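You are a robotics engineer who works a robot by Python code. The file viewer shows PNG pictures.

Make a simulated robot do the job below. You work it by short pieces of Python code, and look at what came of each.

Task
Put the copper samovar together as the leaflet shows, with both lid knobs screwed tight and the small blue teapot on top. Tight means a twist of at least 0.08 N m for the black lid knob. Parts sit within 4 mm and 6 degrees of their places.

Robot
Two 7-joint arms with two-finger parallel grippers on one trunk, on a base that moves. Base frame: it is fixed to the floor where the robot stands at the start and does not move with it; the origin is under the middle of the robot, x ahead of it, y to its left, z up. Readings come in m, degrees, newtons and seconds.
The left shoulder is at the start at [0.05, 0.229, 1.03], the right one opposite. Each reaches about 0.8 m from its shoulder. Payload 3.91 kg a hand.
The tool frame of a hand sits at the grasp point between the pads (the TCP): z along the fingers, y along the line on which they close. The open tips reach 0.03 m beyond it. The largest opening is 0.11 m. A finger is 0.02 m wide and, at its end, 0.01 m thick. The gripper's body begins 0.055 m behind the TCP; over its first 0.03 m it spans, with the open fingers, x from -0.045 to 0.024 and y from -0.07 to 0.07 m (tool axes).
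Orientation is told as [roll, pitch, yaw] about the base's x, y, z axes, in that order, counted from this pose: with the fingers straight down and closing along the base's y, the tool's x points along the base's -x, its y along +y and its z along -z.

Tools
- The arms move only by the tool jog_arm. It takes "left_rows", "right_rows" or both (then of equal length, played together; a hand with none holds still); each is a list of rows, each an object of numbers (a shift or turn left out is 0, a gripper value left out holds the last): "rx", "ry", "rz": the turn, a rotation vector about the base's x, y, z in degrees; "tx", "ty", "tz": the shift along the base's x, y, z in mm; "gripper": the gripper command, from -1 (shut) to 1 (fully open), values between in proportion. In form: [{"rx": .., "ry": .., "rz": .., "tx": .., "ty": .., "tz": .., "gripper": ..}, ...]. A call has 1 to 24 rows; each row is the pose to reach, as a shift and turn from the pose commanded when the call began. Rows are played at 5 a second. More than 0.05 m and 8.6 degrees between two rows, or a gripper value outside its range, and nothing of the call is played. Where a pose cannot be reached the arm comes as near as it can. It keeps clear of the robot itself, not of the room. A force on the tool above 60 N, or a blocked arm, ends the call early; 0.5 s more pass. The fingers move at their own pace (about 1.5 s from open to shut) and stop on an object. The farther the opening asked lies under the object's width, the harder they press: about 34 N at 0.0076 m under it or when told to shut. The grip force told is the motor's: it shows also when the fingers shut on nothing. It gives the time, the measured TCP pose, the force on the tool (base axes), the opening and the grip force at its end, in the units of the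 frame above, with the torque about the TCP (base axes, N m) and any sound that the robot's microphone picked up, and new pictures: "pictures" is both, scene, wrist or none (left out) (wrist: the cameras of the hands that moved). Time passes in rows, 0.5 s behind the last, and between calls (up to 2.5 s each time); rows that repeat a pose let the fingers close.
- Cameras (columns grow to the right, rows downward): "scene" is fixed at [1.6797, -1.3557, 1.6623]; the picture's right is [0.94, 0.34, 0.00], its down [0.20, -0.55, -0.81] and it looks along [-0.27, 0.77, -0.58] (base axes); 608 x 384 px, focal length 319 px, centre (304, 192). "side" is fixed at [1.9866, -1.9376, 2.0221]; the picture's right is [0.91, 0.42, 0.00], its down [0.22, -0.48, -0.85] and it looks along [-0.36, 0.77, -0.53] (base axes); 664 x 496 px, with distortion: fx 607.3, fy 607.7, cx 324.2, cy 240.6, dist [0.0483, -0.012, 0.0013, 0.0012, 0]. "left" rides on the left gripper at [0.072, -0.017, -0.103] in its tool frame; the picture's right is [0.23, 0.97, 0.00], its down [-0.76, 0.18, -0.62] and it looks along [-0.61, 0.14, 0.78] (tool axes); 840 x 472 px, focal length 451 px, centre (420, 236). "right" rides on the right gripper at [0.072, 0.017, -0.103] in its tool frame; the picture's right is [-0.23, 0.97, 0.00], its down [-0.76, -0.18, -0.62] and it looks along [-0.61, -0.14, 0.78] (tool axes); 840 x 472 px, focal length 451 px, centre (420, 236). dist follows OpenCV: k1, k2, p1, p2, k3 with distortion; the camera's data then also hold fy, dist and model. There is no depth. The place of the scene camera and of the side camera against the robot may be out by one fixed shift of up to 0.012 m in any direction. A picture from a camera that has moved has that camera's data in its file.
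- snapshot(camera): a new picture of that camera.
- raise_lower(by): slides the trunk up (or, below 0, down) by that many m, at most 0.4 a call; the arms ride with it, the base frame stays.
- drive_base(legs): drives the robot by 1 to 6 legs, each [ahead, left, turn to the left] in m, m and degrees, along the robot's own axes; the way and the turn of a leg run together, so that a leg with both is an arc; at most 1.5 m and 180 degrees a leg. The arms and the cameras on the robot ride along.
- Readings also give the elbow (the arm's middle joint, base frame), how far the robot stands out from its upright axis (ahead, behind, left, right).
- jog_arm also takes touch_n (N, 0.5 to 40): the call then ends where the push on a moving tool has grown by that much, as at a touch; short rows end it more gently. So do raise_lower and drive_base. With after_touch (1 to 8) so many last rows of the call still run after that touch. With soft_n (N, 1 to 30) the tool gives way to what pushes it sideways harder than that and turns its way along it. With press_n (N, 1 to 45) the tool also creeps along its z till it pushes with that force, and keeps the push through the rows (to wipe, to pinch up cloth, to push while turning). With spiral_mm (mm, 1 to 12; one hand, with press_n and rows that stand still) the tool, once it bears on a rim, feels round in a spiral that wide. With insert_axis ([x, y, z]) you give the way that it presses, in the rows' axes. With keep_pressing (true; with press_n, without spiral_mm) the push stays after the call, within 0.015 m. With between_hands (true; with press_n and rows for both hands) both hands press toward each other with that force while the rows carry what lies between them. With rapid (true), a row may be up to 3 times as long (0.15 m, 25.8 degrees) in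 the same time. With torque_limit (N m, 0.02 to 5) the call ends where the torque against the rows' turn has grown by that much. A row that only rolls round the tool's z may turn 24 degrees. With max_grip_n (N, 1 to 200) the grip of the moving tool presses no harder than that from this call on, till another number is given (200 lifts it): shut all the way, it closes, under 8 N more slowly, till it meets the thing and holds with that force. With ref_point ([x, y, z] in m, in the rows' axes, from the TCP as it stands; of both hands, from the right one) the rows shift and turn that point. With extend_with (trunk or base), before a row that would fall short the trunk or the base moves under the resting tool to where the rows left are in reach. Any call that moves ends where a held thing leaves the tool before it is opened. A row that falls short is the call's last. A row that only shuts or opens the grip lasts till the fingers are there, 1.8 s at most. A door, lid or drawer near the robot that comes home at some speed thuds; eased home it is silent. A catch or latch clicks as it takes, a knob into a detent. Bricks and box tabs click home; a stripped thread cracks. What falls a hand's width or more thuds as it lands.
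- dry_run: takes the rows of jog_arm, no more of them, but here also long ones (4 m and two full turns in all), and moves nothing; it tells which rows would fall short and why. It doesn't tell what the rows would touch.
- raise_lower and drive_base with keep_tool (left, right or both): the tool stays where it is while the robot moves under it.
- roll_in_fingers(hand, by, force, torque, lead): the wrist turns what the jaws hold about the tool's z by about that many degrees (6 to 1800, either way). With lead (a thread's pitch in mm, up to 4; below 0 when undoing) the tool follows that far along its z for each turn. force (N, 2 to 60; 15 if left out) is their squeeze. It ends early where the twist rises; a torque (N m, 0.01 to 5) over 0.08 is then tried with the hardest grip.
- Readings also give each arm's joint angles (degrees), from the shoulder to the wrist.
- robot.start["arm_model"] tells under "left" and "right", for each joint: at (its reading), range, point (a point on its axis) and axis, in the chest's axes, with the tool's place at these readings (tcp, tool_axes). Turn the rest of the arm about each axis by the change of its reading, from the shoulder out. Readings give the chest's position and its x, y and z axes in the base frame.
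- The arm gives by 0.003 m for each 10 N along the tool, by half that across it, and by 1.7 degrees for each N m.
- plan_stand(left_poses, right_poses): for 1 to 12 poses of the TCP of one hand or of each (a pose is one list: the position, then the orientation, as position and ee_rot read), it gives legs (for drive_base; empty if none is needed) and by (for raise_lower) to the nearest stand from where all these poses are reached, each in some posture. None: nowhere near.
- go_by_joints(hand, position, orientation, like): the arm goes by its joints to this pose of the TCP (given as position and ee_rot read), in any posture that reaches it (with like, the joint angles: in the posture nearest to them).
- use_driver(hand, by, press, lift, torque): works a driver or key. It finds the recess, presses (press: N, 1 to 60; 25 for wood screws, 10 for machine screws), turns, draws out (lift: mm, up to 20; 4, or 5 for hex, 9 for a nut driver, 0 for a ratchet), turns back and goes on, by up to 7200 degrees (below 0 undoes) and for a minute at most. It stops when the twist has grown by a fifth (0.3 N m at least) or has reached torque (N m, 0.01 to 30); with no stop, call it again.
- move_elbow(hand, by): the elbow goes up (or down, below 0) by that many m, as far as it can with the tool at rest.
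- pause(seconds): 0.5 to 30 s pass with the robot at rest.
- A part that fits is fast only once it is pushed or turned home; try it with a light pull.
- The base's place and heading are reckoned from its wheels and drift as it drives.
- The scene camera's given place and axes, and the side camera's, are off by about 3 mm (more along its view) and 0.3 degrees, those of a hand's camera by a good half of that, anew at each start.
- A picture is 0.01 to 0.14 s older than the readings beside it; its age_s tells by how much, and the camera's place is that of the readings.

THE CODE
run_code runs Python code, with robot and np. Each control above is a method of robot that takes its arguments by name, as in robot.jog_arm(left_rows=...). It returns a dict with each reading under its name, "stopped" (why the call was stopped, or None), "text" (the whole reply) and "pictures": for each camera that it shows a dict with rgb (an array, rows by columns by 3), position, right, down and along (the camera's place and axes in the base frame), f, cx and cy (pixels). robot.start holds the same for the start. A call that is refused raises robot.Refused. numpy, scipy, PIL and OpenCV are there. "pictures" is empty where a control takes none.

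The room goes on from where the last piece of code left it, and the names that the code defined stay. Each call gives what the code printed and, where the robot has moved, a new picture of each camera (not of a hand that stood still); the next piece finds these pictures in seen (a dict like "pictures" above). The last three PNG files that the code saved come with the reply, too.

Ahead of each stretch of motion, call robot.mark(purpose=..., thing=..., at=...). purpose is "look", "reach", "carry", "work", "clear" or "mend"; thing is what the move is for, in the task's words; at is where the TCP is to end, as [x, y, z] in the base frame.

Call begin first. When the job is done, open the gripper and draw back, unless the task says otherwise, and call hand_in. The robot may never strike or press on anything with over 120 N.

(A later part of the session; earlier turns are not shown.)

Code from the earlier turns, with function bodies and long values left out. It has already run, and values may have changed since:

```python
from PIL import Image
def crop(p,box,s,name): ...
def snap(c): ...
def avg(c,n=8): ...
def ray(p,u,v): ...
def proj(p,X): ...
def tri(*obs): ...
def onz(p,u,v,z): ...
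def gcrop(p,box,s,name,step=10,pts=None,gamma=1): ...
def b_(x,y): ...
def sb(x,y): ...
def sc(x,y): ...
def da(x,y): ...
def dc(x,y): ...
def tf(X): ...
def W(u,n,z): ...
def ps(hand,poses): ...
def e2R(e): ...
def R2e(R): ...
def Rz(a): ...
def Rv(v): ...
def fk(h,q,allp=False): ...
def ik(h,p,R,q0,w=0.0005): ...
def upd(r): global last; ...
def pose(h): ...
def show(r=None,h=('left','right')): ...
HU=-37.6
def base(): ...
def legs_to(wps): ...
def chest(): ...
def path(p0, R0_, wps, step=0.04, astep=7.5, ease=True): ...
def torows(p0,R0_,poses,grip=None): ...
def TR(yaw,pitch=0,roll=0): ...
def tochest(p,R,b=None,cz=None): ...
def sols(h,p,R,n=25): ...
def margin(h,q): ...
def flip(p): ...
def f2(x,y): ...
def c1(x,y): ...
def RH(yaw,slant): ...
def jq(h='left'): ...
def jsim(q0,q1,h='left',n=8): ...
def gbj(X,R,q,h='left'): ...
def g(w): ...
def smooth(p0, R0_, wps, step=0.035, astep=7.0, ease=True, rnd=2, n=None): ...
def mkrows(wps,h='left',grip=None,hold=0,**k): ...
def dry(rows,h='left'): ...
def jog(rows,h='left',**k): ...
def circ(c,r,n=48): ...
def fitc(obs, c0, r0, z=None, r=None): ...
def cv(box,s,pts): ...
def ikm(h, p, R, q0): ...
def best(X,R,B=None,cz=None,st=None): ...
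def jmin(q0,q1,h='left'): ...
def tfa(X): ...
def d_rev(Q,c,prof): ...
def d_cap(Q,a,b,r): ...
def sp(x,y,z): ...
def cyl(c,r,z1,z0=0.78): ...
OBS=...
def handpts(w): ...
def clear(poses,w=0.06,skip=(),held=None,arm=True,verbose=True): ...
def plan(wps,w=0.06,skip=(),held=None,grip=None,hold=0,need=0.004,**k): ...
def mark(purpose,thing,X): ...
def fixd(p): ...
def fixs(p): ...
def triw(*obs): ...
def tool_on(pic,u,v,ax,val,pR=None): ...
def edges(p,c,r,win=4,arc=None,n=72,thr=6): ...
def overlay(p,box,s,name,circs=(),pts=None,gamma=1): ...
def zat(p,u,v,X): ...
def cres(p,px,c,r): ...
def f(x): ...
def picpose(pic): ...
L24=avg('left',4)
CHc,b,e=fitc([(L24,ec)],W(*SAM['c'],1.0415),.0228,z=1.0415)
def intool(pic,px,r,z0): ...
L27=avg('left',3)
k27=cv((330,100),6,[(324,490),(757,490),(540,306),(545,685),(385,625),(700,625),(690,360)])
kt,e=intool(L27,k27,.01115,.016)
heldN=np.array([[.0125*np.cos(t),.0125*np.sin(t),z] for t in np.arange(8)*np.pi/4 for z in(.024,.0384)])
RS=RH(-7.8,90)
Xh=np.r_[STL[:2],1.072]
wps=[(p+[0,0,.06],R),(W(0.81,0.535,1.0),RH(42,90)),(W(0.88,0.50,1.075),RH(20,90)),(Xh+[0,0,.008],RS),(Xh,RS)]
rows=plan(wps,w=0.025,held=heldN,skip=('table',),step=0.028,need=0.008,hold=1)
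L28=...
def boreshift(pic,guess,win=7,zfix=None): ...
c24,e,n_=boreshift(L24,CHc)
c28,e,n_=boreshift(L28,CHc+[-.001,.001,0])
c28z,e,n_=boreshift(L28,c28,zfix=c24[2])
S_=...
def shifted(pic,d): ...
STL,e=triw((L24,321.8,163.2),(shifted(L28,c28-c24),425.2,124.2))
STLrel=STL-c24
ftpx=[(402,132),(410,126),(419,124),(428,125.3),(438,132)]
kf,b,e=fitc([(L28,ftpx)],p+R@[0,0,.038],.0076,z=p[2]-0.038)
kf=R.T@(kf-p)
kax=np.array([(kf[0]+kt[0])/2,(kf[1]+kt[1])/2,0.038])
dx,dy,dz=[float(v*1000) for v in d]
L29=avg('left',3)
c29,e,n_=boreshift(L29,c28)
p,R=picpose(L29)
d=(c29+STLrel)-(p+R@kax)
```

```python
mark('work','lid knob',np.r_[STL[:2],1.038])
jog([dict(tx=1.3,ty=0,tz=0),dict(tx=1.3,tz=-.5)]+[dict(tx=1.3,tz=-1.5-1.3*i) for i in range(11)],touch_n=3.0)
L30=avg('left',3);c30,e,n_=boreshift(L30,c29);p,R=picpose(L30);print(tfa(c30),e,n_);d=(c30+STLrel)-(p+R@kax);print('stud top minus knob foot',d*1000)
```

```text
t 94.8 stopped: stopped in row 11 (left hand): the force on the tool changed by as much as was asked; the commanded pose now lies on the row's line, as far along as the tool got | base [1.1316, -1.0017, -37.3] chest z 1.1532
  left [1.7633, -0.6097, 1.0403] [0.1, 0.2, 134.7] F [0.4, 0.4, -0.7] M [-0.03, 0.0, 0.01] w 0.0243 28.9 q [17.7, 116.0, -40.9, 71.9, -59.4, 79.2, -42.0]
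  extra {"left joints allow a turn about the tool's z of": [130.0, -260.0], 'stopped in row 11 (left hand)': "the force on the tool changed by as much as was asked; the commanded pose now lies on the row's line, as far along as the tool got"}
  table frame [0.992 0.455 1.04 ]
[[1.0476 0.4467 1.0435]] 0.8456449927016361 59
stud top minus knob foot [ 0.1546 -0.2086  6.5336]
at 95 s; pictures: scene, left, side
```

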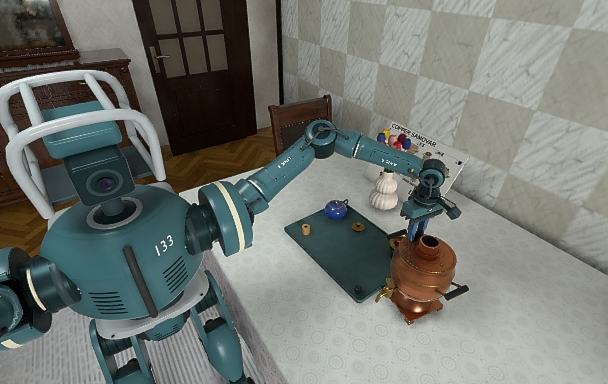

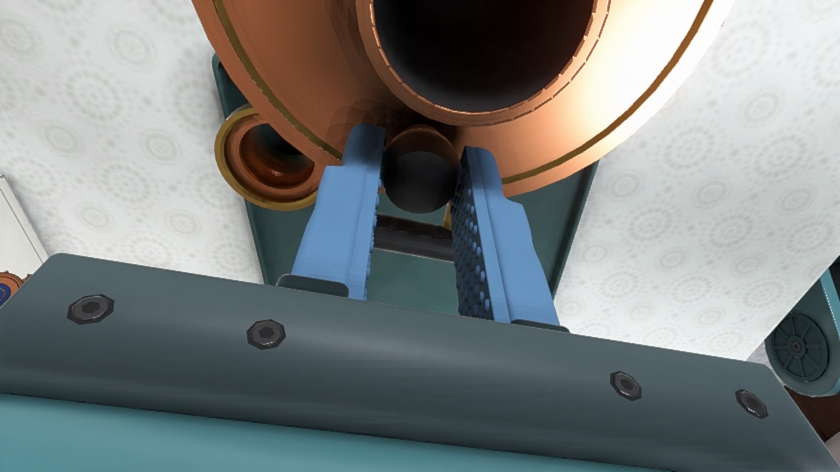

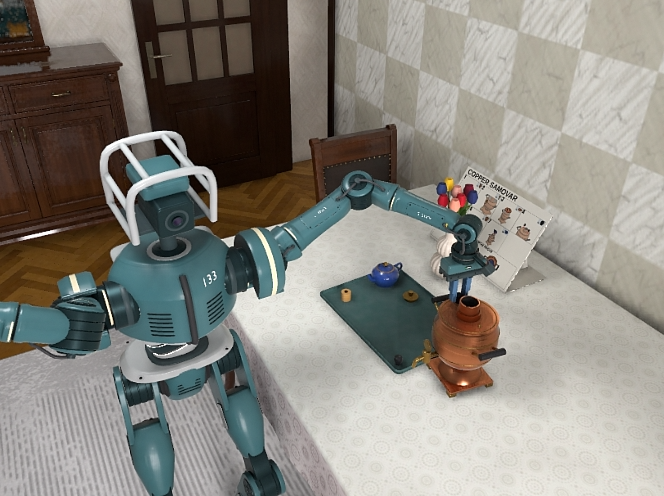

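```python
mark('work','lid knob',pose('left')[0])
jog([dict(tz=-1.2)]*2)
r=upd(robot.roll_in_fingers(hand='left',by=28,force=15,torque=0.13,lead=1.5));show(h='left');print(r['text'][:300]);print(r['text'][-300:])
L31=avg('left',2);Image.fromarray(L31['rgb']).save('a.png')
```

```text
t 95.2 stopped: None | base [1.1316, -1.0017, -37.3] chest z 1.1533
  left [1.7633, -0.6097, 1.0403] [0.0, 0.2, 134.7] F [-0.2, 0.1, 1.8] M [-0.03, 0.02, 0.01] w 0.0243 29.6 q [17.7, 115.9, -40.9, 71.8, -59.4, 79.2, -42.0]
  extra {"left joints allow a turn about the tool's z of": [130.0, -260.0]}
  table frame [0.992 0.455 1.04 ]
t 99.2 stopped: None | base [1.1316, -1.0017, -37.3] chest z 1.1533
  left [1.7635, -0.6092, 1.0401] [-0.3, -0.3, 106.8] F [-0.2, -0.2, -0.5] M [-0.01, 0.02, -0.03] w 0.0388 0.1 q [21.0, 114.2, -40.7, 71.9, -63.0, 81.2, -68.7]
  extra {'left_mean force': [0.41, 0.18, 0.27], 'right_mean force': [-0.14, 0.07, -0.14], 'fingers rolled': 28.0, 'strokes': 1}
time_s: 99.2
left_position: [1.7635, -0.6092, 1.0401]
left_ee_rot: [-0.3, -0.3, 106.8]
left_force: [-0.2, -0.2, -0.5]
left_mean force: [0.41, 0.18, 0.27]
left_moment: [-0.01, 0.02, -0.03]
left_grip_width: 0.0388
left_grasp_force: 0.1
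left_joint angles: [21.0, 114.2, -40.7, 71.9, -63.0, 81.2, -68.7]

 -1.3814, 1.3167]
trunk travel left (down, up): [-0.373, 0.13]
robot x, y, heading: [1.1316, -1.0017, -37.3]
stands out: [0.379, 0.295, 0.754, 0.575]
chest position: [1.1335, -1.0024, 1.1533]
chest axes: [[0.7952, -0.6064, 0.0], [0.6064, 0.7952, 0.0], [0.0, 0.0, 1.0]]
fingers rolled: 28.0
strokes: 1
at 99 s; pictures: scene, left, side, a.png
```

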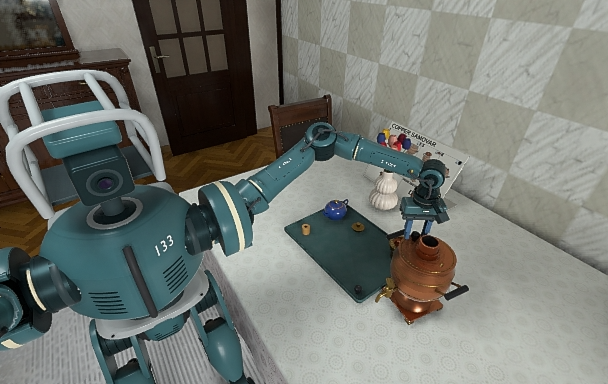

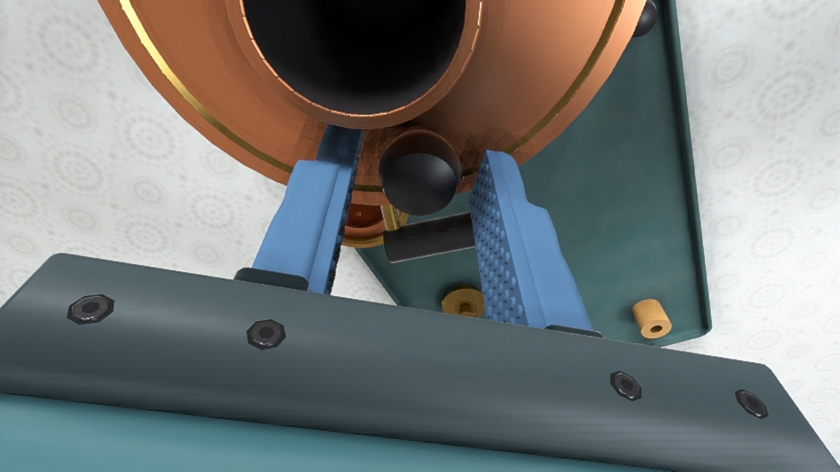

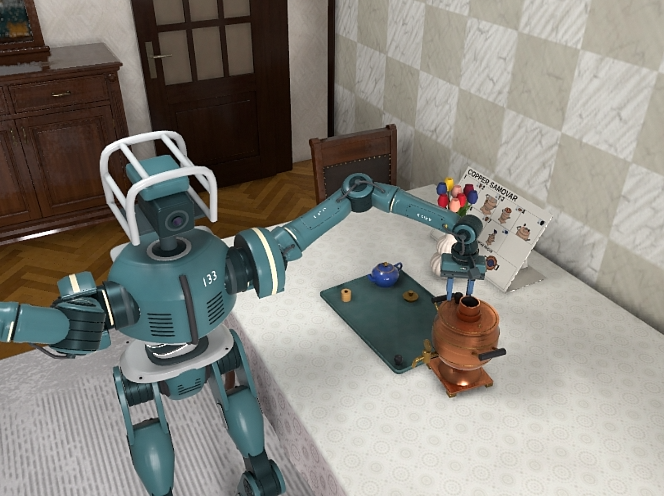

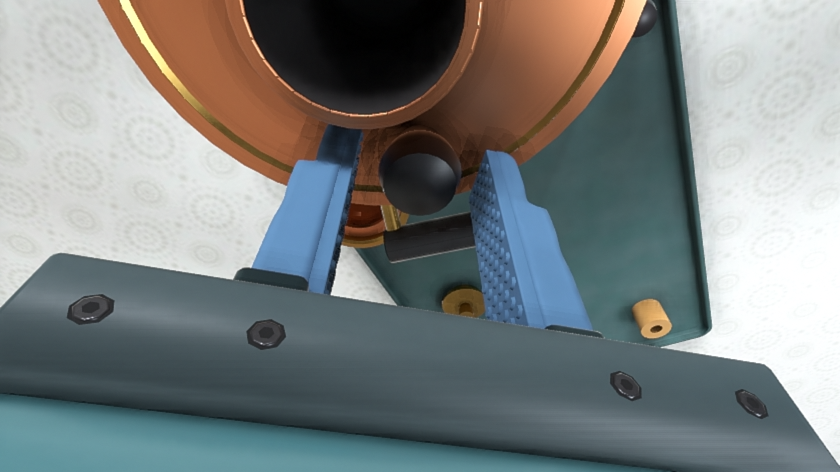

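```python
def knobtop(pic):
    p,R=picpose(pic);c=p+R@np.array([0.0003,0,0.0155])
    im=dict(pic);im['rgb']=(255*(pic['rgb']/255.)**0.5).astype(np.uint8)
    for w in (5,2.5):
        ec=edges(im,c,.01115,win=w,n=60,thr=3);c,b,e=fitc([(pic,ec)],c,.01115,r=.01115)
    return c,R.T@(c-p),e
def stroke(yaw0,back=31,by=61,lead=1.5,torque=0.13):
    p,R=pose('left');cur=(R2e(R)[2]-HU-180-yaw0+180)%360-180;d=back-cur
    n=int(np.ceil(abs(d)/21));upd(robot.jog_arm(left_rows=[dict(rz=float(d*(i+1)/n)) for i in range(n)]))
    r=upd(robot.roll_in_fingers(hand='left',by=by,force=15,torque=torque,lead=lead))
    pic=avg('left',2);c,t,e=knobtop(pic)
    ex={k:v for k,v in r.items() if k not in robot.start and 'mean' not in k}
    print('t',r['time_s'],r['stopped'],ex,'tcp',tfa(pose('left')[0])[0],r['left_ee_rot'],'knob',tfa(c)[0],'in tool',t*1000,round(e,2),'w',r['left_grip_width'])
    return r,pic
print(knobtop(L30),knobtop(L31))
mark('work','lid knob',pose('left')[0])
tot=28
for i in range(3):
    r,pic=stroke(-7.8);tot+=r.get('fingers rolled',0)
    if r['stopped'] or r.get('fingers rolled',0)<58 or r.get('strokes',1)>1: break
print(tot);Image.fromarray(pic['rgb']).save('a.png')
```

```text
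(array([ 1.7638, -0.611 ,  1.0245]), array([ 0.0003, -0.    ,  0.015 ]), np.float64(0.4585704059072765)) (array([ 1.7635, -0.6102,  1.024 ]), array([ 0.0006, -0.0003,  0.0135]), np.float64(0.6623262135018507))
t 106.5 None {'fingers rolled': 60.0, 'strokes': 1} tcp [0.9913 0.4562 1.0386] [-0.2, -0.2, 105.7] knob [0.991  0.4559 1.0235] in tool [-0.4435 -0.1825 13.7342] 0.5 w 0.0388
t 113.7 None {'fingers rolled': 60.0, 'strokes': 1} tcp [0.9924 0.4549 1.038 ] [-0.1, -0.3, 105.7] knob [0.9971 0.4526 1.0306] in tool [ 5.2649 -1.2633  7.3383] 1.12 w 0.0388
t 121.0 None {'fingers rolled': 60.0, 'strokes': 1} tcp [0.9926 0.4543 1.0389] [0.3, 0.1, 105.5] knob [0.9921 0.4571 1.0227] in tool [-1.3883 -0.0795 13.5452] 0.46 w 0.0388
208.0
at 121 s; pictures: scene, side, a.png
```

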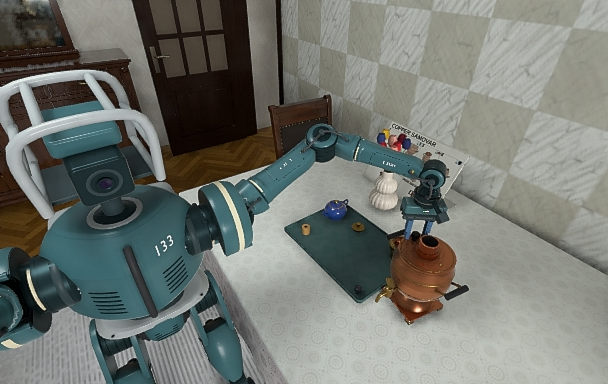

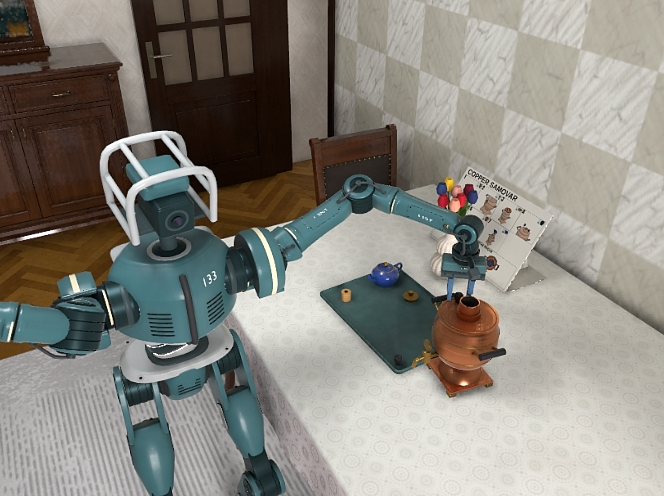

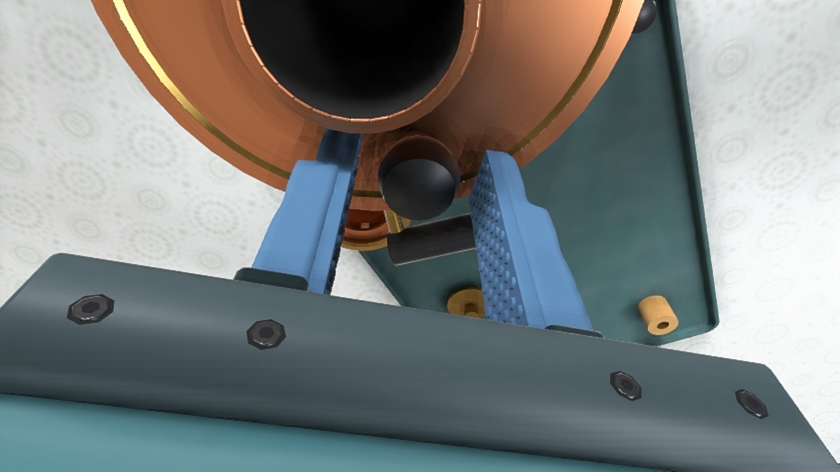

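```python
def stroke(yaw0,back=30,by=60,lead=1.5,torque=0.13,corr=None):
    p,R=pose('left');cur=(R2e(R)[2]-HU-180-yaw0+180)%360-180;d=back-cur
    dd=np.zeros(3) if corr is None else R@np.r_[np.clip(corr[:2],-.002,.002),0]*700
    n=int(np.ceil(abs(d)/(8.4 if corr is not None else 21)))
    if corr is None: rows=[dict(rz=float(d*(i+1)/n)) for i in range(n)]
    else: rows=[dict(tx=float(dd[0]),ty=float(dd[1]),rz=float(a)) for a in np.r_[6,6+(d-6)*np.arange(1,4)/3]]
    upd(robot.jog_arm(left_rows=rows))
    r=upd(robot.roll_in_fingers(hand='left',by=by,force=15,torque=torque,lead=lead))
    pic=avg('left',2);c,t,e=knobtop(pic)
    ex={k:v for k,v in r.items() if k not in robot.start and 'mean' not in k}
    print('t',r['time_s'],r['stopped'],ex,'tcp',tfa(pose('left')[0])[0],r['left_ee_rot'],'knob',tfa(c)[0],'in tool',t*1000,round(e,2),'w',r['left_grip_width'])
    return r,pic,(t if e<0.7 and abs(t[2]-.014)<.003 and np.linalg.norm(t[:2])>.001 else None)
corr=np.array([-.0014,0,0])
for i in range(4):
    r,pic,corr=stroke(-7.8,corr=corr);tot+=r.get('fingers rolled',0)
    if r['stopped'] or r.get('fingers rolled',0)<58 or len([k for k in r if k not in robot.start and 'mean' not in k])>2: break
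print(tot);print(r['text'][-250:]);Image.fromarray(pic['rgb']).save('a.png')
```

```text
t 128.4 None {'fingers rolled': 60.0, 'strokes': 1} tcp [0.9911 0.4549 1.0379] [0.3, 0.1, 104.7] knob [0.9923 0.4556 1.0244] in tool [-0.2872 -0.1104 13.253 ] 0.49 w 0.0388
t 135.7 None {'fingers rolled': 60.0, 'strokes': 1} tcp [0.991  0.455  1.0379] [0.1, 0.1, 104.6] knob [0.9906 0.4561 1.0223] in tool [-0.6811 -0.1455 13.2942] 0.45 w 0.0388
t 142.9 None {'fingers rolled': 60.0, 'strokes': 1} tcp [0.9911 0.455  1.0374] [0.0, 0.0, 104.5] knob [0.9916 0.4575 1.0228] in tool [-1.1183 -0.1299 13.121 ] 0.36 w 0.0388
t 150.3 None {'fingers rolled': 60.0, 'strokes': 1} tcp [0.9904 0.4555 1.0374] [0.1, -0.1, 104.5] knob [0.9908 0.4577 1.0233] in tool [-0.8033 -0.7485 13.1551] 0.38 w 0.0388
448.0
0.373, 0.13]
robot x, y, heading: [1.1316, -1.0017, -37.3]
stands out: [0.379, 0.295, 0.755, 0.575]
chest position: [1.1335, -1.0024, 1.1533]
chest axes: [[0.7952, -0.6064, 0.0], [0.6064, 0.7952, 0.0], [0.0, 0.0, 1.0]]
fingers rolled: 60.0
strokes: 1
at 150 s; pictures: scene, side, a.png
```

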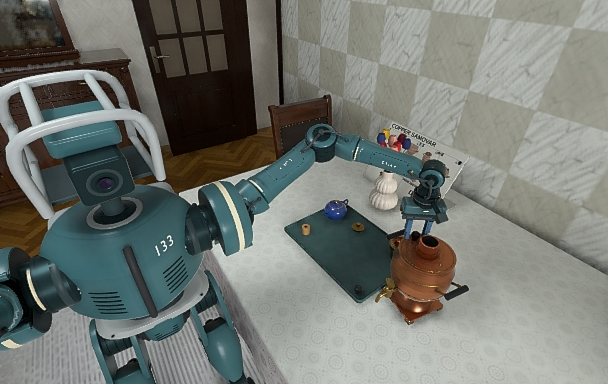

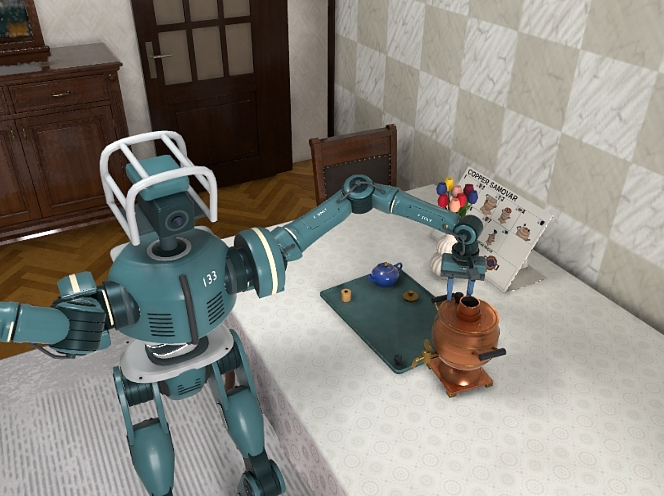

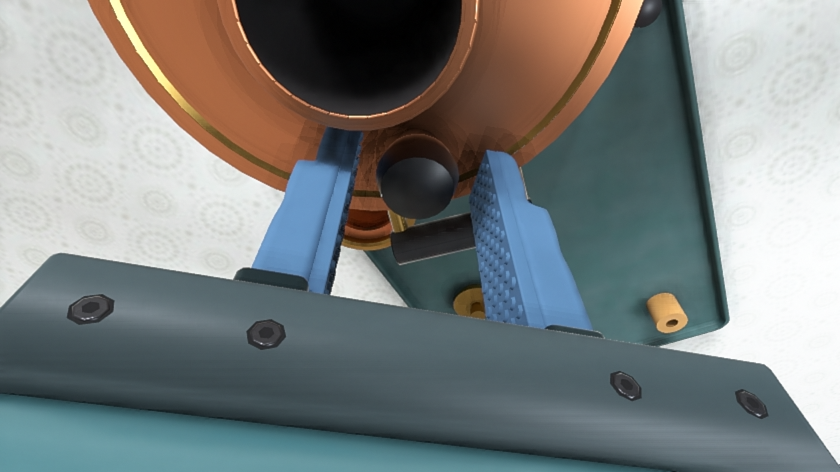

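```python
def relz(pic):
    c,t,e=knobtop(pic);cb,e2,n_=boreshift(pic,c30,win=10);return (c-cb)[2]*1000,round(e,2),round(e2,2),np.degrees(np.arctan2(*(cb-c)[[1,0]]))-HU
print('start',relz(L30),relz(L31),'now',relz(pic))
corr=np.array([-.0008,-.0007,0])
for i in range(3):
    r,pic,corr=stroke(-7.8,corr=corr);tot+=r.get('fingers rolled',0);print(relz(pic))
    if r['stopped'] or r.get('fingers rolled',0)<58 or len([k for k in r if k not in robot.start and 'mean' not in k])>2: break
print(tot);print(r['text'][-250:]);Image.fromarray(pic['rgb']).save('a.png')
```

```text
start (np.float64(-19.040204223212065), np.float64(0.46), np.float64(0.83), np.float64(-7.766109551431867)) (np.float64(-16.03274697368562), np.float64(0.66), np.float64(0.24), np.float64(-8.453685176278405)) now (np.float64(-17.25968898452357), np.float64(0.38), np.float64(0.22), np.float64(-10.812926541126203))
t 157.7 None {'fingers rolled': 60.0, 'strokes': 1} tcp [0.9918 0.4568 1.0379] [0.0, -0.2, 104.7] knob [0.9909 0.4583 1.0223] in tool [-0.6086 -0.0995 13.0764] 0.33 w 0.0388
(np.float64(-17.687532523280368), np.float64(0.33), np.float64(0.22), np.float64(-11.028690021464755))
t 164.6 None {'fingers rolled': 60.0, 'strokes': 1} tcp [0.9917 0.4565 1.0368] [0.2, 0.0, 104.7] knob [0.992  0.4573 1.0229] in tool [-0.5486 -0.104  12.4337] 0.48 w 0.0388
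(np.float64(-17.490018024587606), np.float64(0.48), np.float64(0.24), np.float64(-11.37683412764163))
t 171.8 None {'fingers rolled': 60.0, 'strokes': 1} tcp [0.992  0.4567 1.0365] [0.2, 0.2, 104.7] knob [0.992  0.4576 1.0236] in tool [-0.2142 -0.2095 11.5319] 0.76 w 0.0388
(np.float64(-17.031289601893373), np.float64(0.76), np.float64(0.23), np.float64(-11.488702978603811))
628.0
0.373, 0.13]
robot x, y, heading: [1.1316, -1.0017, -37.3]
stands out: [0.379, 0.295, 0.757, 0.575]
chest position: [1.1335, -1.0024, 1.1533]
chest axes: [[0.7952, -0.6064, 0.0], [0.6064, 0.7952, 0.0], [0.0, 0.0, 1.0]]
fingers rolled: 60.0
strokes: 1
at 172 s; pictures: scene, side, a.png
```

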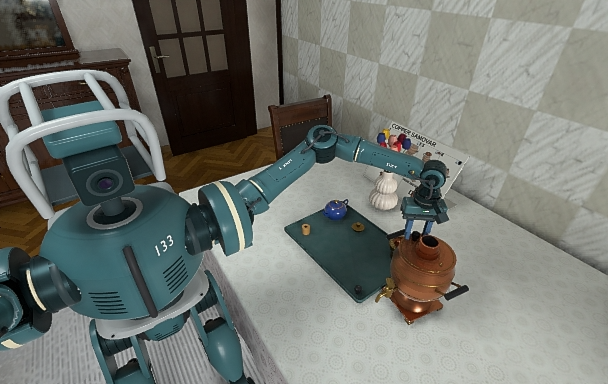

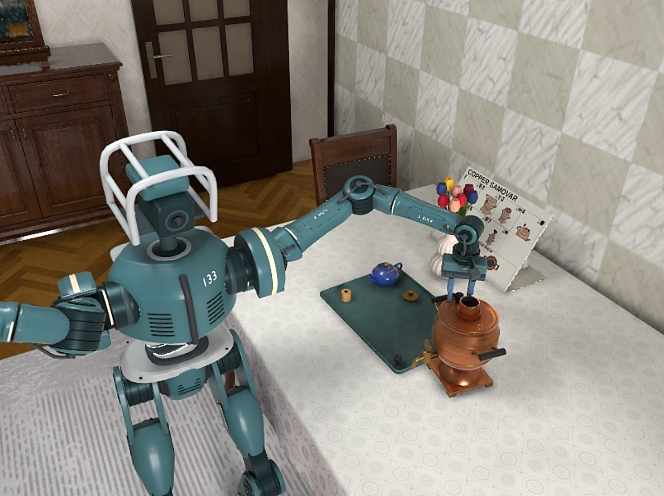

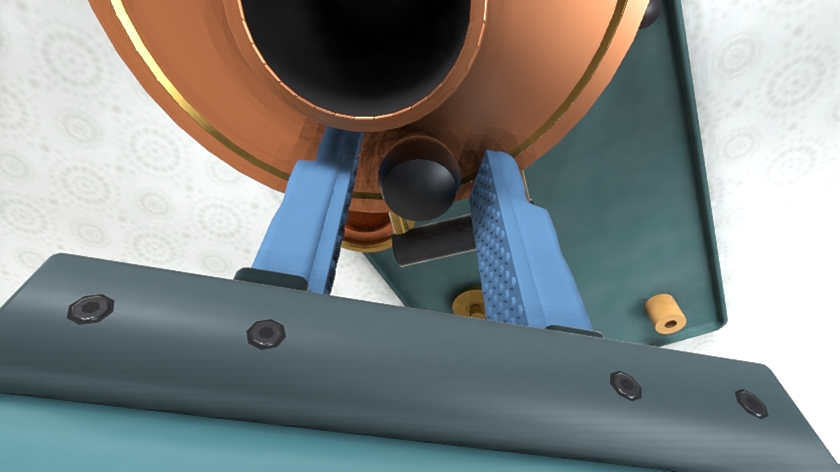

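```python
PA=avg('left',8)
def ringfit(pic,c0,r0,z):
    c=np.r_[c0[:2],z]
    for w in (5,2.5):
        ec=edges(pic,c,r0,win=w,n=240,arc=lambda a:a[1]<250 and not(270<a[0]<560 and a[1]>120),thr=10);c,b,e=fitc([(pic,ec)],c,r0,r=r0)
    return c,e,len(ec)
# knob silhouette against the lid's outer edge
for nm,pc in (('L31',L31),('now',PA)):
    c,e,n_=ringfit(pc,c30,.0792,.997);k,t,e2=knobtop(pc);cb,e3,_=boreshift(pc,c30,win=10)
    px=proj(pc,k);o,d=ray(pc,*px)
    from scipy.optimize import brentq
    out=[]
    for cc in (c,cb):
        z=brentq(lambda z:np.linalg.norm((onz(pc,*px,z)-cc)[:2])-0.0545,1.0,1.05);out.append((z-cc[2])*1000)
    print(nm,'lid',tfa(c),round(e,2),n_,'bore',tfa(cb),'knob px',px,'height over lid edge / bore',out)
Image.fromarray(np.hstack([(255*(q['rgb'][90:240,350:490]/255.)**.55).astype(np.uint8) for q in (L31,PA)])).resize((1400,750),Image.BICUBIC).save('a.png')
gcrop(avg('side',10),(435,285,485,330),18,'b.png',step=5,gamma=.7)
```

```text
L31 lid [[1.0469 0.447  0.9972]] 0.21 55 bore [[1.0456 0.4467 1.04  ]] knob px [419.6411 185.8469] height over lid edge / bore [np.float64(27.916211327722152), np.float64(-16.92588727833688)]
now lid [[1.0461 0.4479 0.9979]] 0.23 59 bore [[1.046  0.4467 1.0407]] knob px [419.429  191.7698] height over lid edge / bore [np.float64(26.70886784745918), np.float64(-15.787733593247477)]
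at 172 s; pictures: a.png, b.png
```

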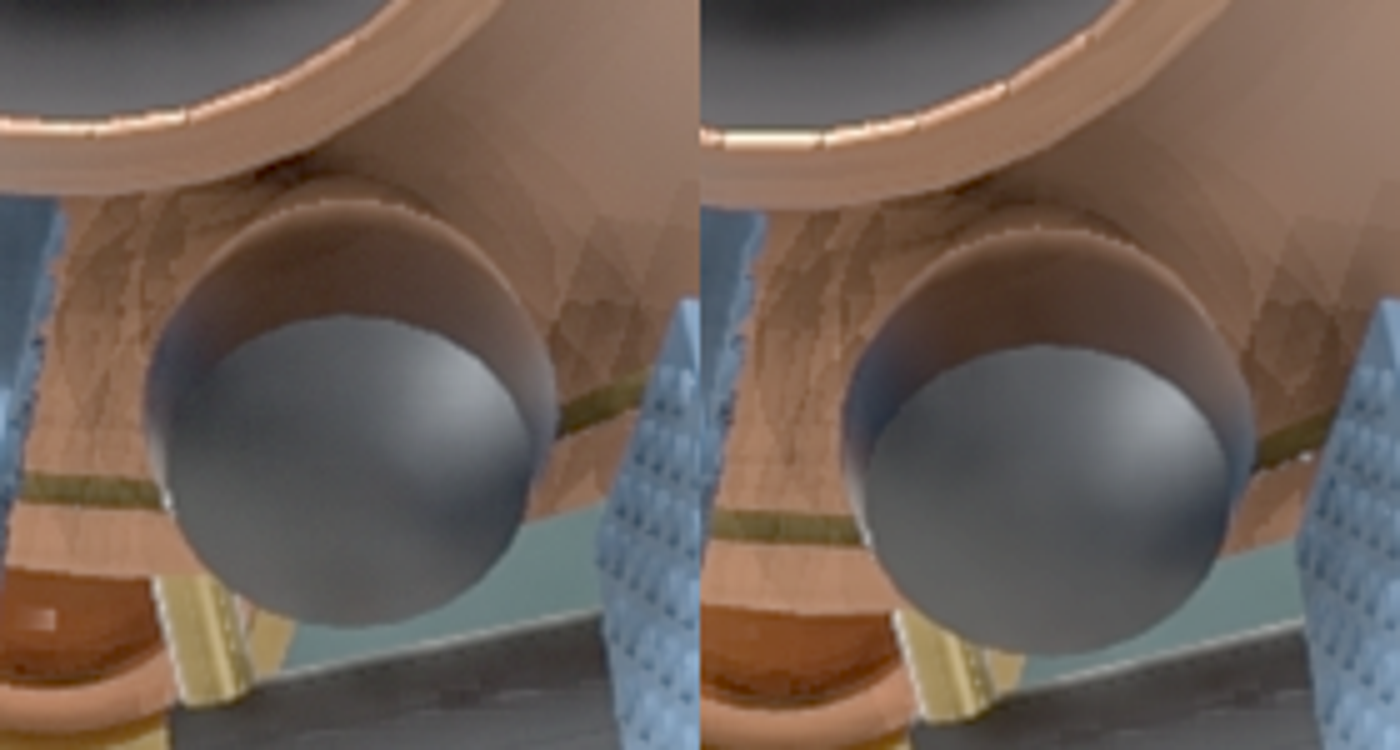

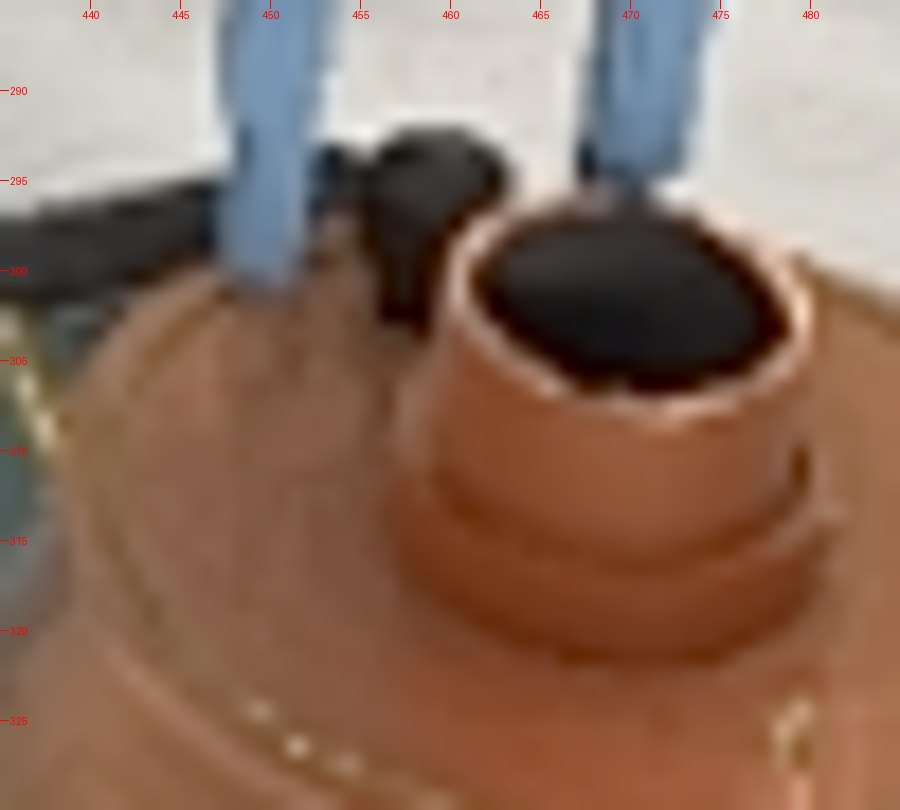

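```python
from scipy.optimize import brentq
def status(pc,side):
    c,e,n_=ringfit(pc,c30,.0792,.997);k,t,e2=knobtop(pc);px=proj(pc,k)
    try: z=brentq(lambda z:np.linalg.norm((onz(pc,*px,z)-c)[:2])-0.0545,1.0,1.06)
    except Exception: z=k[2]
    k=onz(pc,*px,z);hd=np.degrees(np.arctan2(*((k-c)*side)[[1,0]]))-HU
    want=c+side*0.0545*np.r_[np.cos(np.radians(HU-7.6)),np.sin(np.radians(HU-7.6)),0]
    w=want-k;w[2]=0;w*=min(1,0.0012/max(np.linalg.norm(w),1e-9))
    p,R=picpose(pc);tt=R.T@(k+w-p)
    return dict(h=round((z-c[2])*1000,1),heading=round(hd,1),e=(round(e,2),round(e2,2)),corr=tt,ok=e<.6 and e2<.9 and np.linalg.norm(tt[:2])<.004)
def stroke(yaw0,corr=None,back=30,by=60,lead=0.8,torque=0.13):
    p,R=pose('left');cur=(R2e(R)[2]-HU-180-yaw0+180)%360-180;d=back-cur
    if corr is None or np.linalg.norm(corr[:2])<0.0006: rows=[dict(rz=float(d*(i+1)/3)) for i in range(3)]
    else:
        dd=R@np.r_[np.clip(corr[:2],-.002,.002),0]*800
        rows=[dict(tx=float(dd[0]),ty=float(dd[1]),rz=float(a)) for a in np.r_[6,6+(d-6)*np.arange(1,4)/3]]
    upd(robot.jog_arm(left_rows=rows))
    return upd(robot.roll_in_fingers(hand='left',by=by,force=15,torque=torque,lead=lead))
def screw(n,side,yaw0):
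    global tot,pic
    pic=avg('left',3);st=status(pic,side)
    for i in range(n):
        r=stroke(yaw0,st['corr'] if st['ok'] else None);tot+=r.get('fingers rolled',0)
        pic=avg('left',3);st=status(pic,side);ex={k:v for k,v in r.items() if k not in robot.start and 'mean' not in k}
        print(tot,r['stopped'],ex,tfa(pose('left')[0])[0],r['left_ee_rot'],st)
        if r['stopped'] or r.get('fingers rolled',0)<58 or len(ex)>2: print(r['text'][-300:]);break
    Image.fromarray(pic['rgb']).save('a.png')
print(status(PA,-1))
mark('work','lid knob',pose('left')[0])
screw(6,-1,-7.8)
```

```text
{'h': np.float64(26.7), 'heading': np.float64(-10.1), 'e': (np.float64(0.23), np.float64(0.33)), 'corr': array([0.0009, 0.0007, 0.0106]), 'ok': np.True_}
688.0 None {'fingers rolled': 60.0, 'strokes': 1} [0.9914 0.4561 1.0359] [-0.2, 0.3, 104.4] {'h': np.float64(23.4), 'heading': np.float64(-9.2), 'e': (np.float64(0.23), np.float64(1.02)), 'corr': array([0.0009, 0.001 , 0.0137]), 'ok': np.False_}
748.0 None {'fingers rolled': 60.0, 'strokes': 1} [0.9916 0.4564 1.0359] [-0.1, 0.3, 104.7] {'h': np.float64(21.0), 'heading': np.float64(-9.6), 'e': (np.float64(0.23), np.float64(1.09)), 'corr': array([0.0004, 0.001 , 0.0162]), 'ok': np.False_}
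808.0 None {'fingers rolled': 60.0, 'strokes': 1} [0.9926 0.4568 1.0372] [-0.3, 0.0, 104.6] {'h': np.float64(19.6), 'heading': np.float64(-9.4), 'e': (np.float64(0.21), np.float64(0.84)), 'corr': array([0.    , 0.0012, 0.0178]), 'ok': np.True_}
868.0 None {'fingers rolled': 60.0, 'strokes': 1} [0.9916 0.4561 1.0364] [0.1, -0.4, 104.5] {'h': np.float64(22.7), 'heading': np.float64(-9.6), 'e': (np.float64(0.27), np.float64(0.98)), 'corr': array([0.0005, 0.0008, 0.0143]), 'ok': np.False_}
928.0 None {'fingers rolled': 60.0, 'strokes': 1} [0.9918 0.4555 1.0368] [0.3, -0.2, 104.6] {'h': np.float64(26.0), 'heading': np.float64(-10.0), 'e': (np.float64(0.23), np.float64(0.38)), 'corr': array([0.0005, 0.0006, 0.0112]), 'ok': np.True_}
988.0 None {'fingers rolled': 60.0, 'strokes': 1} [0.9921 0.4559 1.0358] [0.3, -0.1, 104.7] {'h': np.float64(25.8), 'heading': np.float64(-10.2), 'e': (np.float64(0.23), np.float64(0.34)), 'corr': array([0.001 , 0.0007, 0.0111]), 'ok': np.True_}
at 215 s; pictures: scene, side, a.png
```

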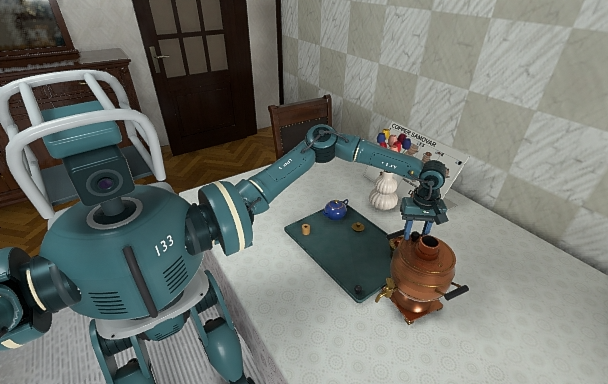

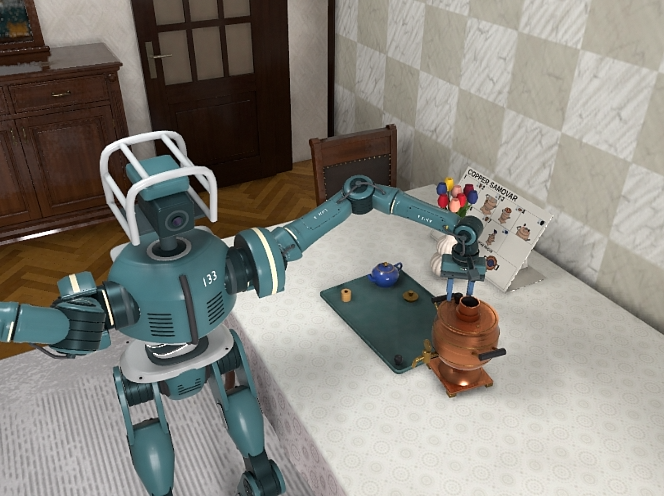

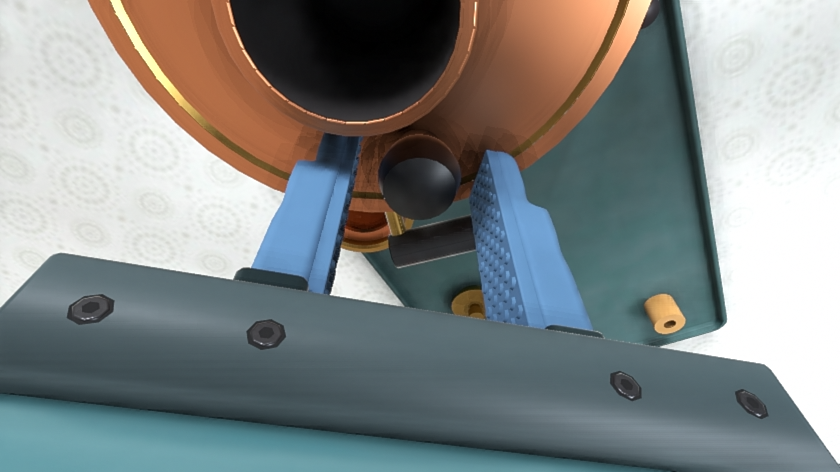

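```python
KZ0=[0.0115]
def knobtop(pic):
    p,R=picpose(pic);im=dict(pic);im['rgb']=(255*(pic['rgb']/255.)**0.5).astype(np.uint8);res=[]
    for x0 in (-.0015,0,.0015):
      for z0 in (.011,.015):
        c=p+R@np.array([x0,0,z0])
        for w in (4,2.5):
            ec=edges(im,c,.01115,win=w,n=40,thr=3);c,b,e=fitc([(pic,ec)],c,.01115,r=.01115)
        res.append((e+0.03*(40-len(ec)),c))
    e,c=min(res,key=lambda t:t[0]);return c,R.T@(c-p),e
screw(6,-1,-7.8)
```

```text
1048.0 None {'fingers rolled': 60.0, 'strokes': 1} [0.9921 0.4541 1.0354] [0.1, 0.1, 104.6] {'h': np.float64(25.6), 'heading': np.float64(-9.8), 'e': (np.float64(0.2), np.float64(0.41)), 'corr': array([0.0006, 0.0007, 0.0114]), 'ok': np.True_}
1108.0 None {'fingers rolled': 60.0, 'strokes': 1} [0.9907 0.4538 1.0368] [-0.2, 0.1, 104.5] {'h': np.float64(23.6), 'heading': np.float64(-12.2), 'e': (np.float64(0.36), np.float64(0.36)), 'corr': array([ 0.0023, -0.0003,  0.0092]), 'ok': np.True_}
1168.0 None {'fingers rolled': 60.0, 'strokes': 1} [0.9932 0.452  1.034 ] [0.0, 0.0, 104.6] {'h': np.float64(25.3), 'heading': np.float64(-8.8), 'e': (np.float64(0.22), np.float64(0.54)), 'corr': array([-0.0003,  0.0005,  0.0108]), 'ok': np.True_}
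1228.0 None {'fingers rolled': 60.0, 'strokes': 1} [0.9929 0.4515 1.0341] [0.1, -0.3, 104.8] {'h': np.float64(25.3), 'heading': np.float64(-8.2), 'e': (np.float64(0.25), np.float64(0.38)), 'corr': array([-0.0002,  0.0001,  0.0109]), 'ok': np.True_}
1288.0 None {'fingers rolled': 60.0, 'strokes': 1} [0.9929 0.4517 1.0335] [0.3, -0.2, 104.4] {'h': np.float64(25.2), 'heading': np.float64(-8.4), 'e': (np.float64(0.25), np.float64(0.51)), 'corr': array([0.0001, 0.0003, 0.0104]), 'ok': np.True_}
1348.0 None {'fingers rolled': 60.0, 'strokes': 1} [0.9923 0.4517 1.036 ] [0.4, 0.1, 104.6] {'h': np.float64(25.2), 'heading': np.float64(-8.6), 'e': (np.float64(0.27), np.float64(0.52)), 'corr': array([-0.0001,  0.0005,  0.0108]), 'ok': np.True_}
at 259 s; pictures: scene, side, a.png
```

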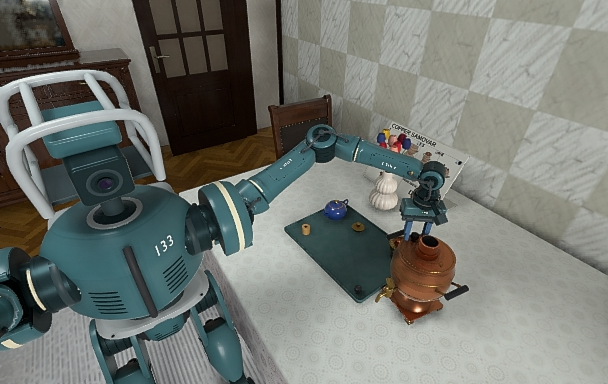

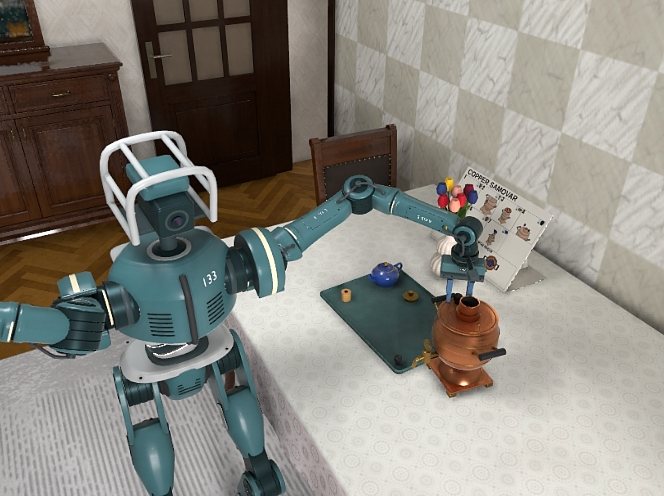

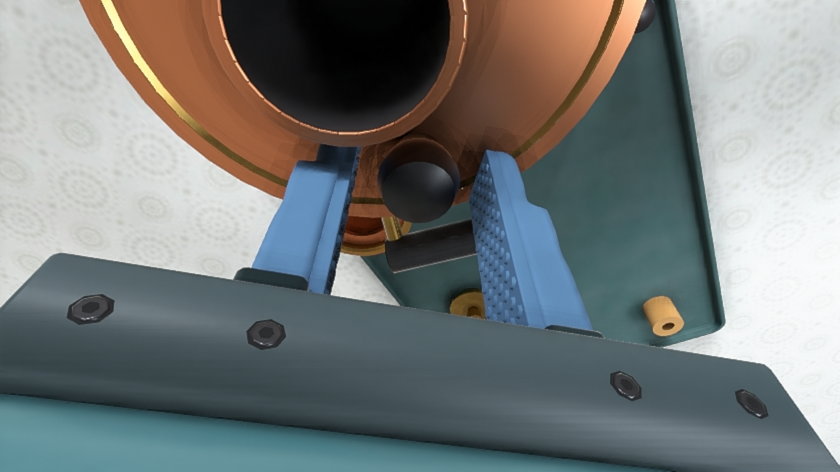

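```python
def moments(n=20):
    M=[];F=[]
    for i in range(n):
        r=robot.snapshot(camera='scene')
        if 'left_moment' not in r: return None
        M.append(r['left_moment']);F.append(r['left_force'])
    return np.mean(M,0),np.std(M,0),np.mean(F,0)
print('open',moments())
p,R=pose('left');cur=(R2e(R)[2]-HU-180+7.8+180)%360-180;d=30-cur;print(cur)
mark('work','lid knob',p)
jog([dict(tz=1.5,rz=float(a)) for a in np.r_[6,6+(d-6)*np.arange(1,4)/3]])
jog([dict(gripper=-1)],max_grip_n=15)
print('shut',moments())
jog([dict(rz=-5.*(i+1)) for i in range(12)],torque_limit=0.11)
print('after',moments())
```

```text
open None
-30.0
t 260.0 stopped: None | base [1.1316, -1.0017, -37.3] chest z 1.1533
  left [1.7637, -0.614, 1.0364] [0.3, 0.1, 164.8] F [-0.4, -0.5, -0.7] M [0.0, 0.0, -0.03] w 0.0388 0.0 q [15.4, 116.7, -40.9, 72.2, -57.3, 77.6, -12.5]
  extra {"left joints allow a turn about the tool's z of": [160.0, -230.0]}
  table frame [0.995 0.452 1.036]
t 261.3 stopped: None | base [1.1316, -1.0017, -37.3] chest z 1.1533
  left [1.7637, -0.6135, 1.0366] [0.2, 0.1, 164.8] F [-0.3, -0.6, -0.1] M [-0.04, -0.03, -0.03] w 0.0247 13.6 q [15.4, 116.7, -40.9, 72.1, -57.4, 77.6, -12.5]
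  extra {'left_mean force': [-0.12, 0.44, 0.22], 'right_mean force': [0.11, -0.18, 0.21], "left joints allow a turn about the tool's z of": [160.0, -230.0]}
  table frame [0.994 0.452 1.037]
shut None
t 264.1 stopped: None | base [1.1316, -1.0017, -37.3] chest z 1.1533
  left [1.7626, -0.613, 1.0359] [0.2, 0.3, 104.4] F [-0.3, -0.2, 0.1] M [0.0, 0.0, 0.01] w 0.0247 13.2 q [22.9, 113.0, -40.9, 72.2, -64.5, 82.2, -70.4]
  extra {"left joints allow a turn about the tool's z of": [100.0, -290.0]}
  table frame [0.993 0.452 1.036]
after None
at 264 s; pictures: scene, left, side
```

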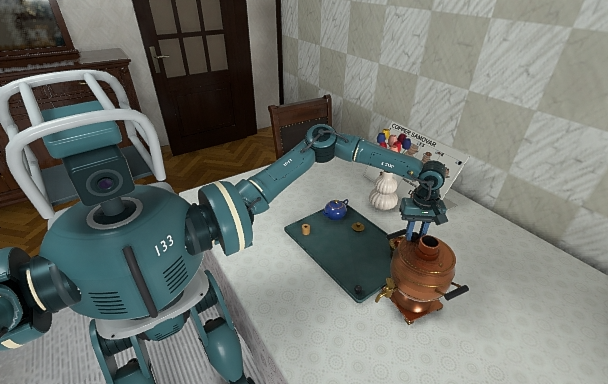

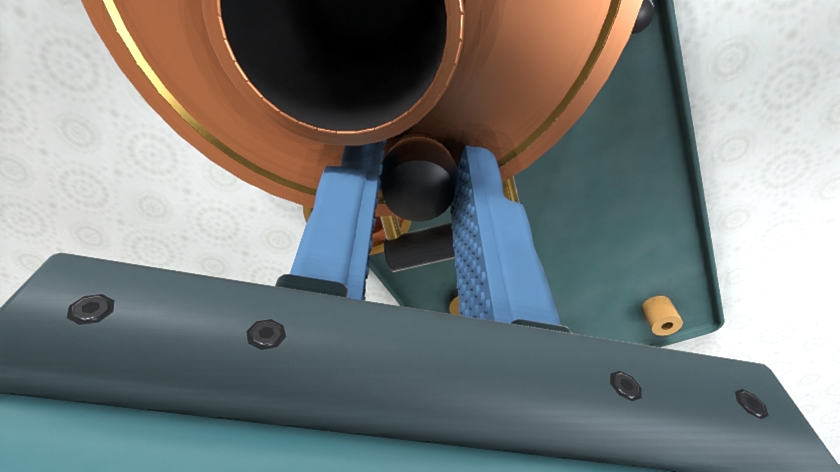

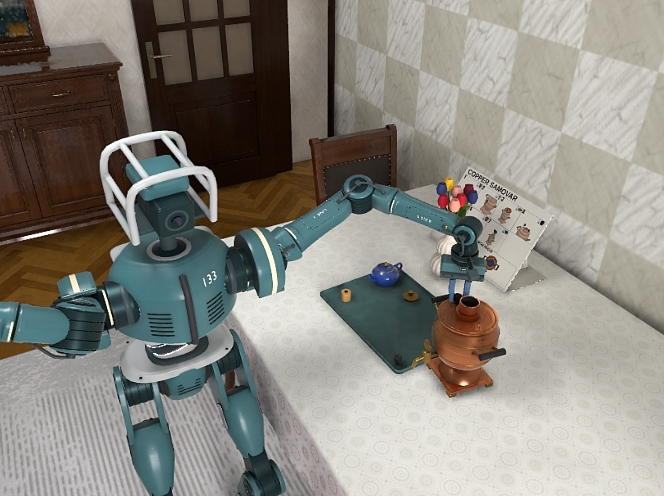

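```python
tot+=60
jog([dict(gripper=g(0.036))],max_grip_n=200)
screw(5,-1,-7.8)
```

```text
t 264.6 stopped: None | base [1.1316, -1.0017, -37.3] chest z 1.1533
  left [1.7626, -0.613, 1.0359] [0.2, 0.3, 104.4] F [0.9, -0.6, 0.5] M [0.0, -0.03, 0.0] w 0.0357 0.0 q [22.9, 113.0, -40.9, 72.2, -64.5, 82.2, -70.4]
  extra {'left_mean force': [-0.19, -0.22, -0.02], 'right_mean force': [-0.31, -0.08, -0.21], "left joints allow a turn about the tool's z of": [100.0, -290.0]}
  table frame [0.993 0.452 1.036]
1429.0 the twist at the wrist rose to the torque asked for {'fingers rolled': 21.0, 'strokes': 2} [0.9918 0.4533 1.037 ] [0.1, 0.1, 133.4] {'h': np.float64(24.7), 'heading': np.float64(-7.3), 'e': (np.float64(0.24), np.float64(0.33)), 'corr': array([-0.0005, -0.0005,  0.0125]), 'ok': np.True_}
]
robot x, y, heading: [1.1316, -1.0017, -37.3]
stands out: [0.379, 0.295, 0.752, 0.575]
chest position: [1.1335, -1.0024, 1.1533]
chest axes: [[0.7952, -0.6064, 0.0], [0.6064, 0.7952, 0.0], [0.0, 0.0, 1.0]]
fingers rolled: 21.0
strokes: 2
stopped: the twist at the wrist rose to the torque asked for
at 277 s; pictures: scene, left, side, a.png
```

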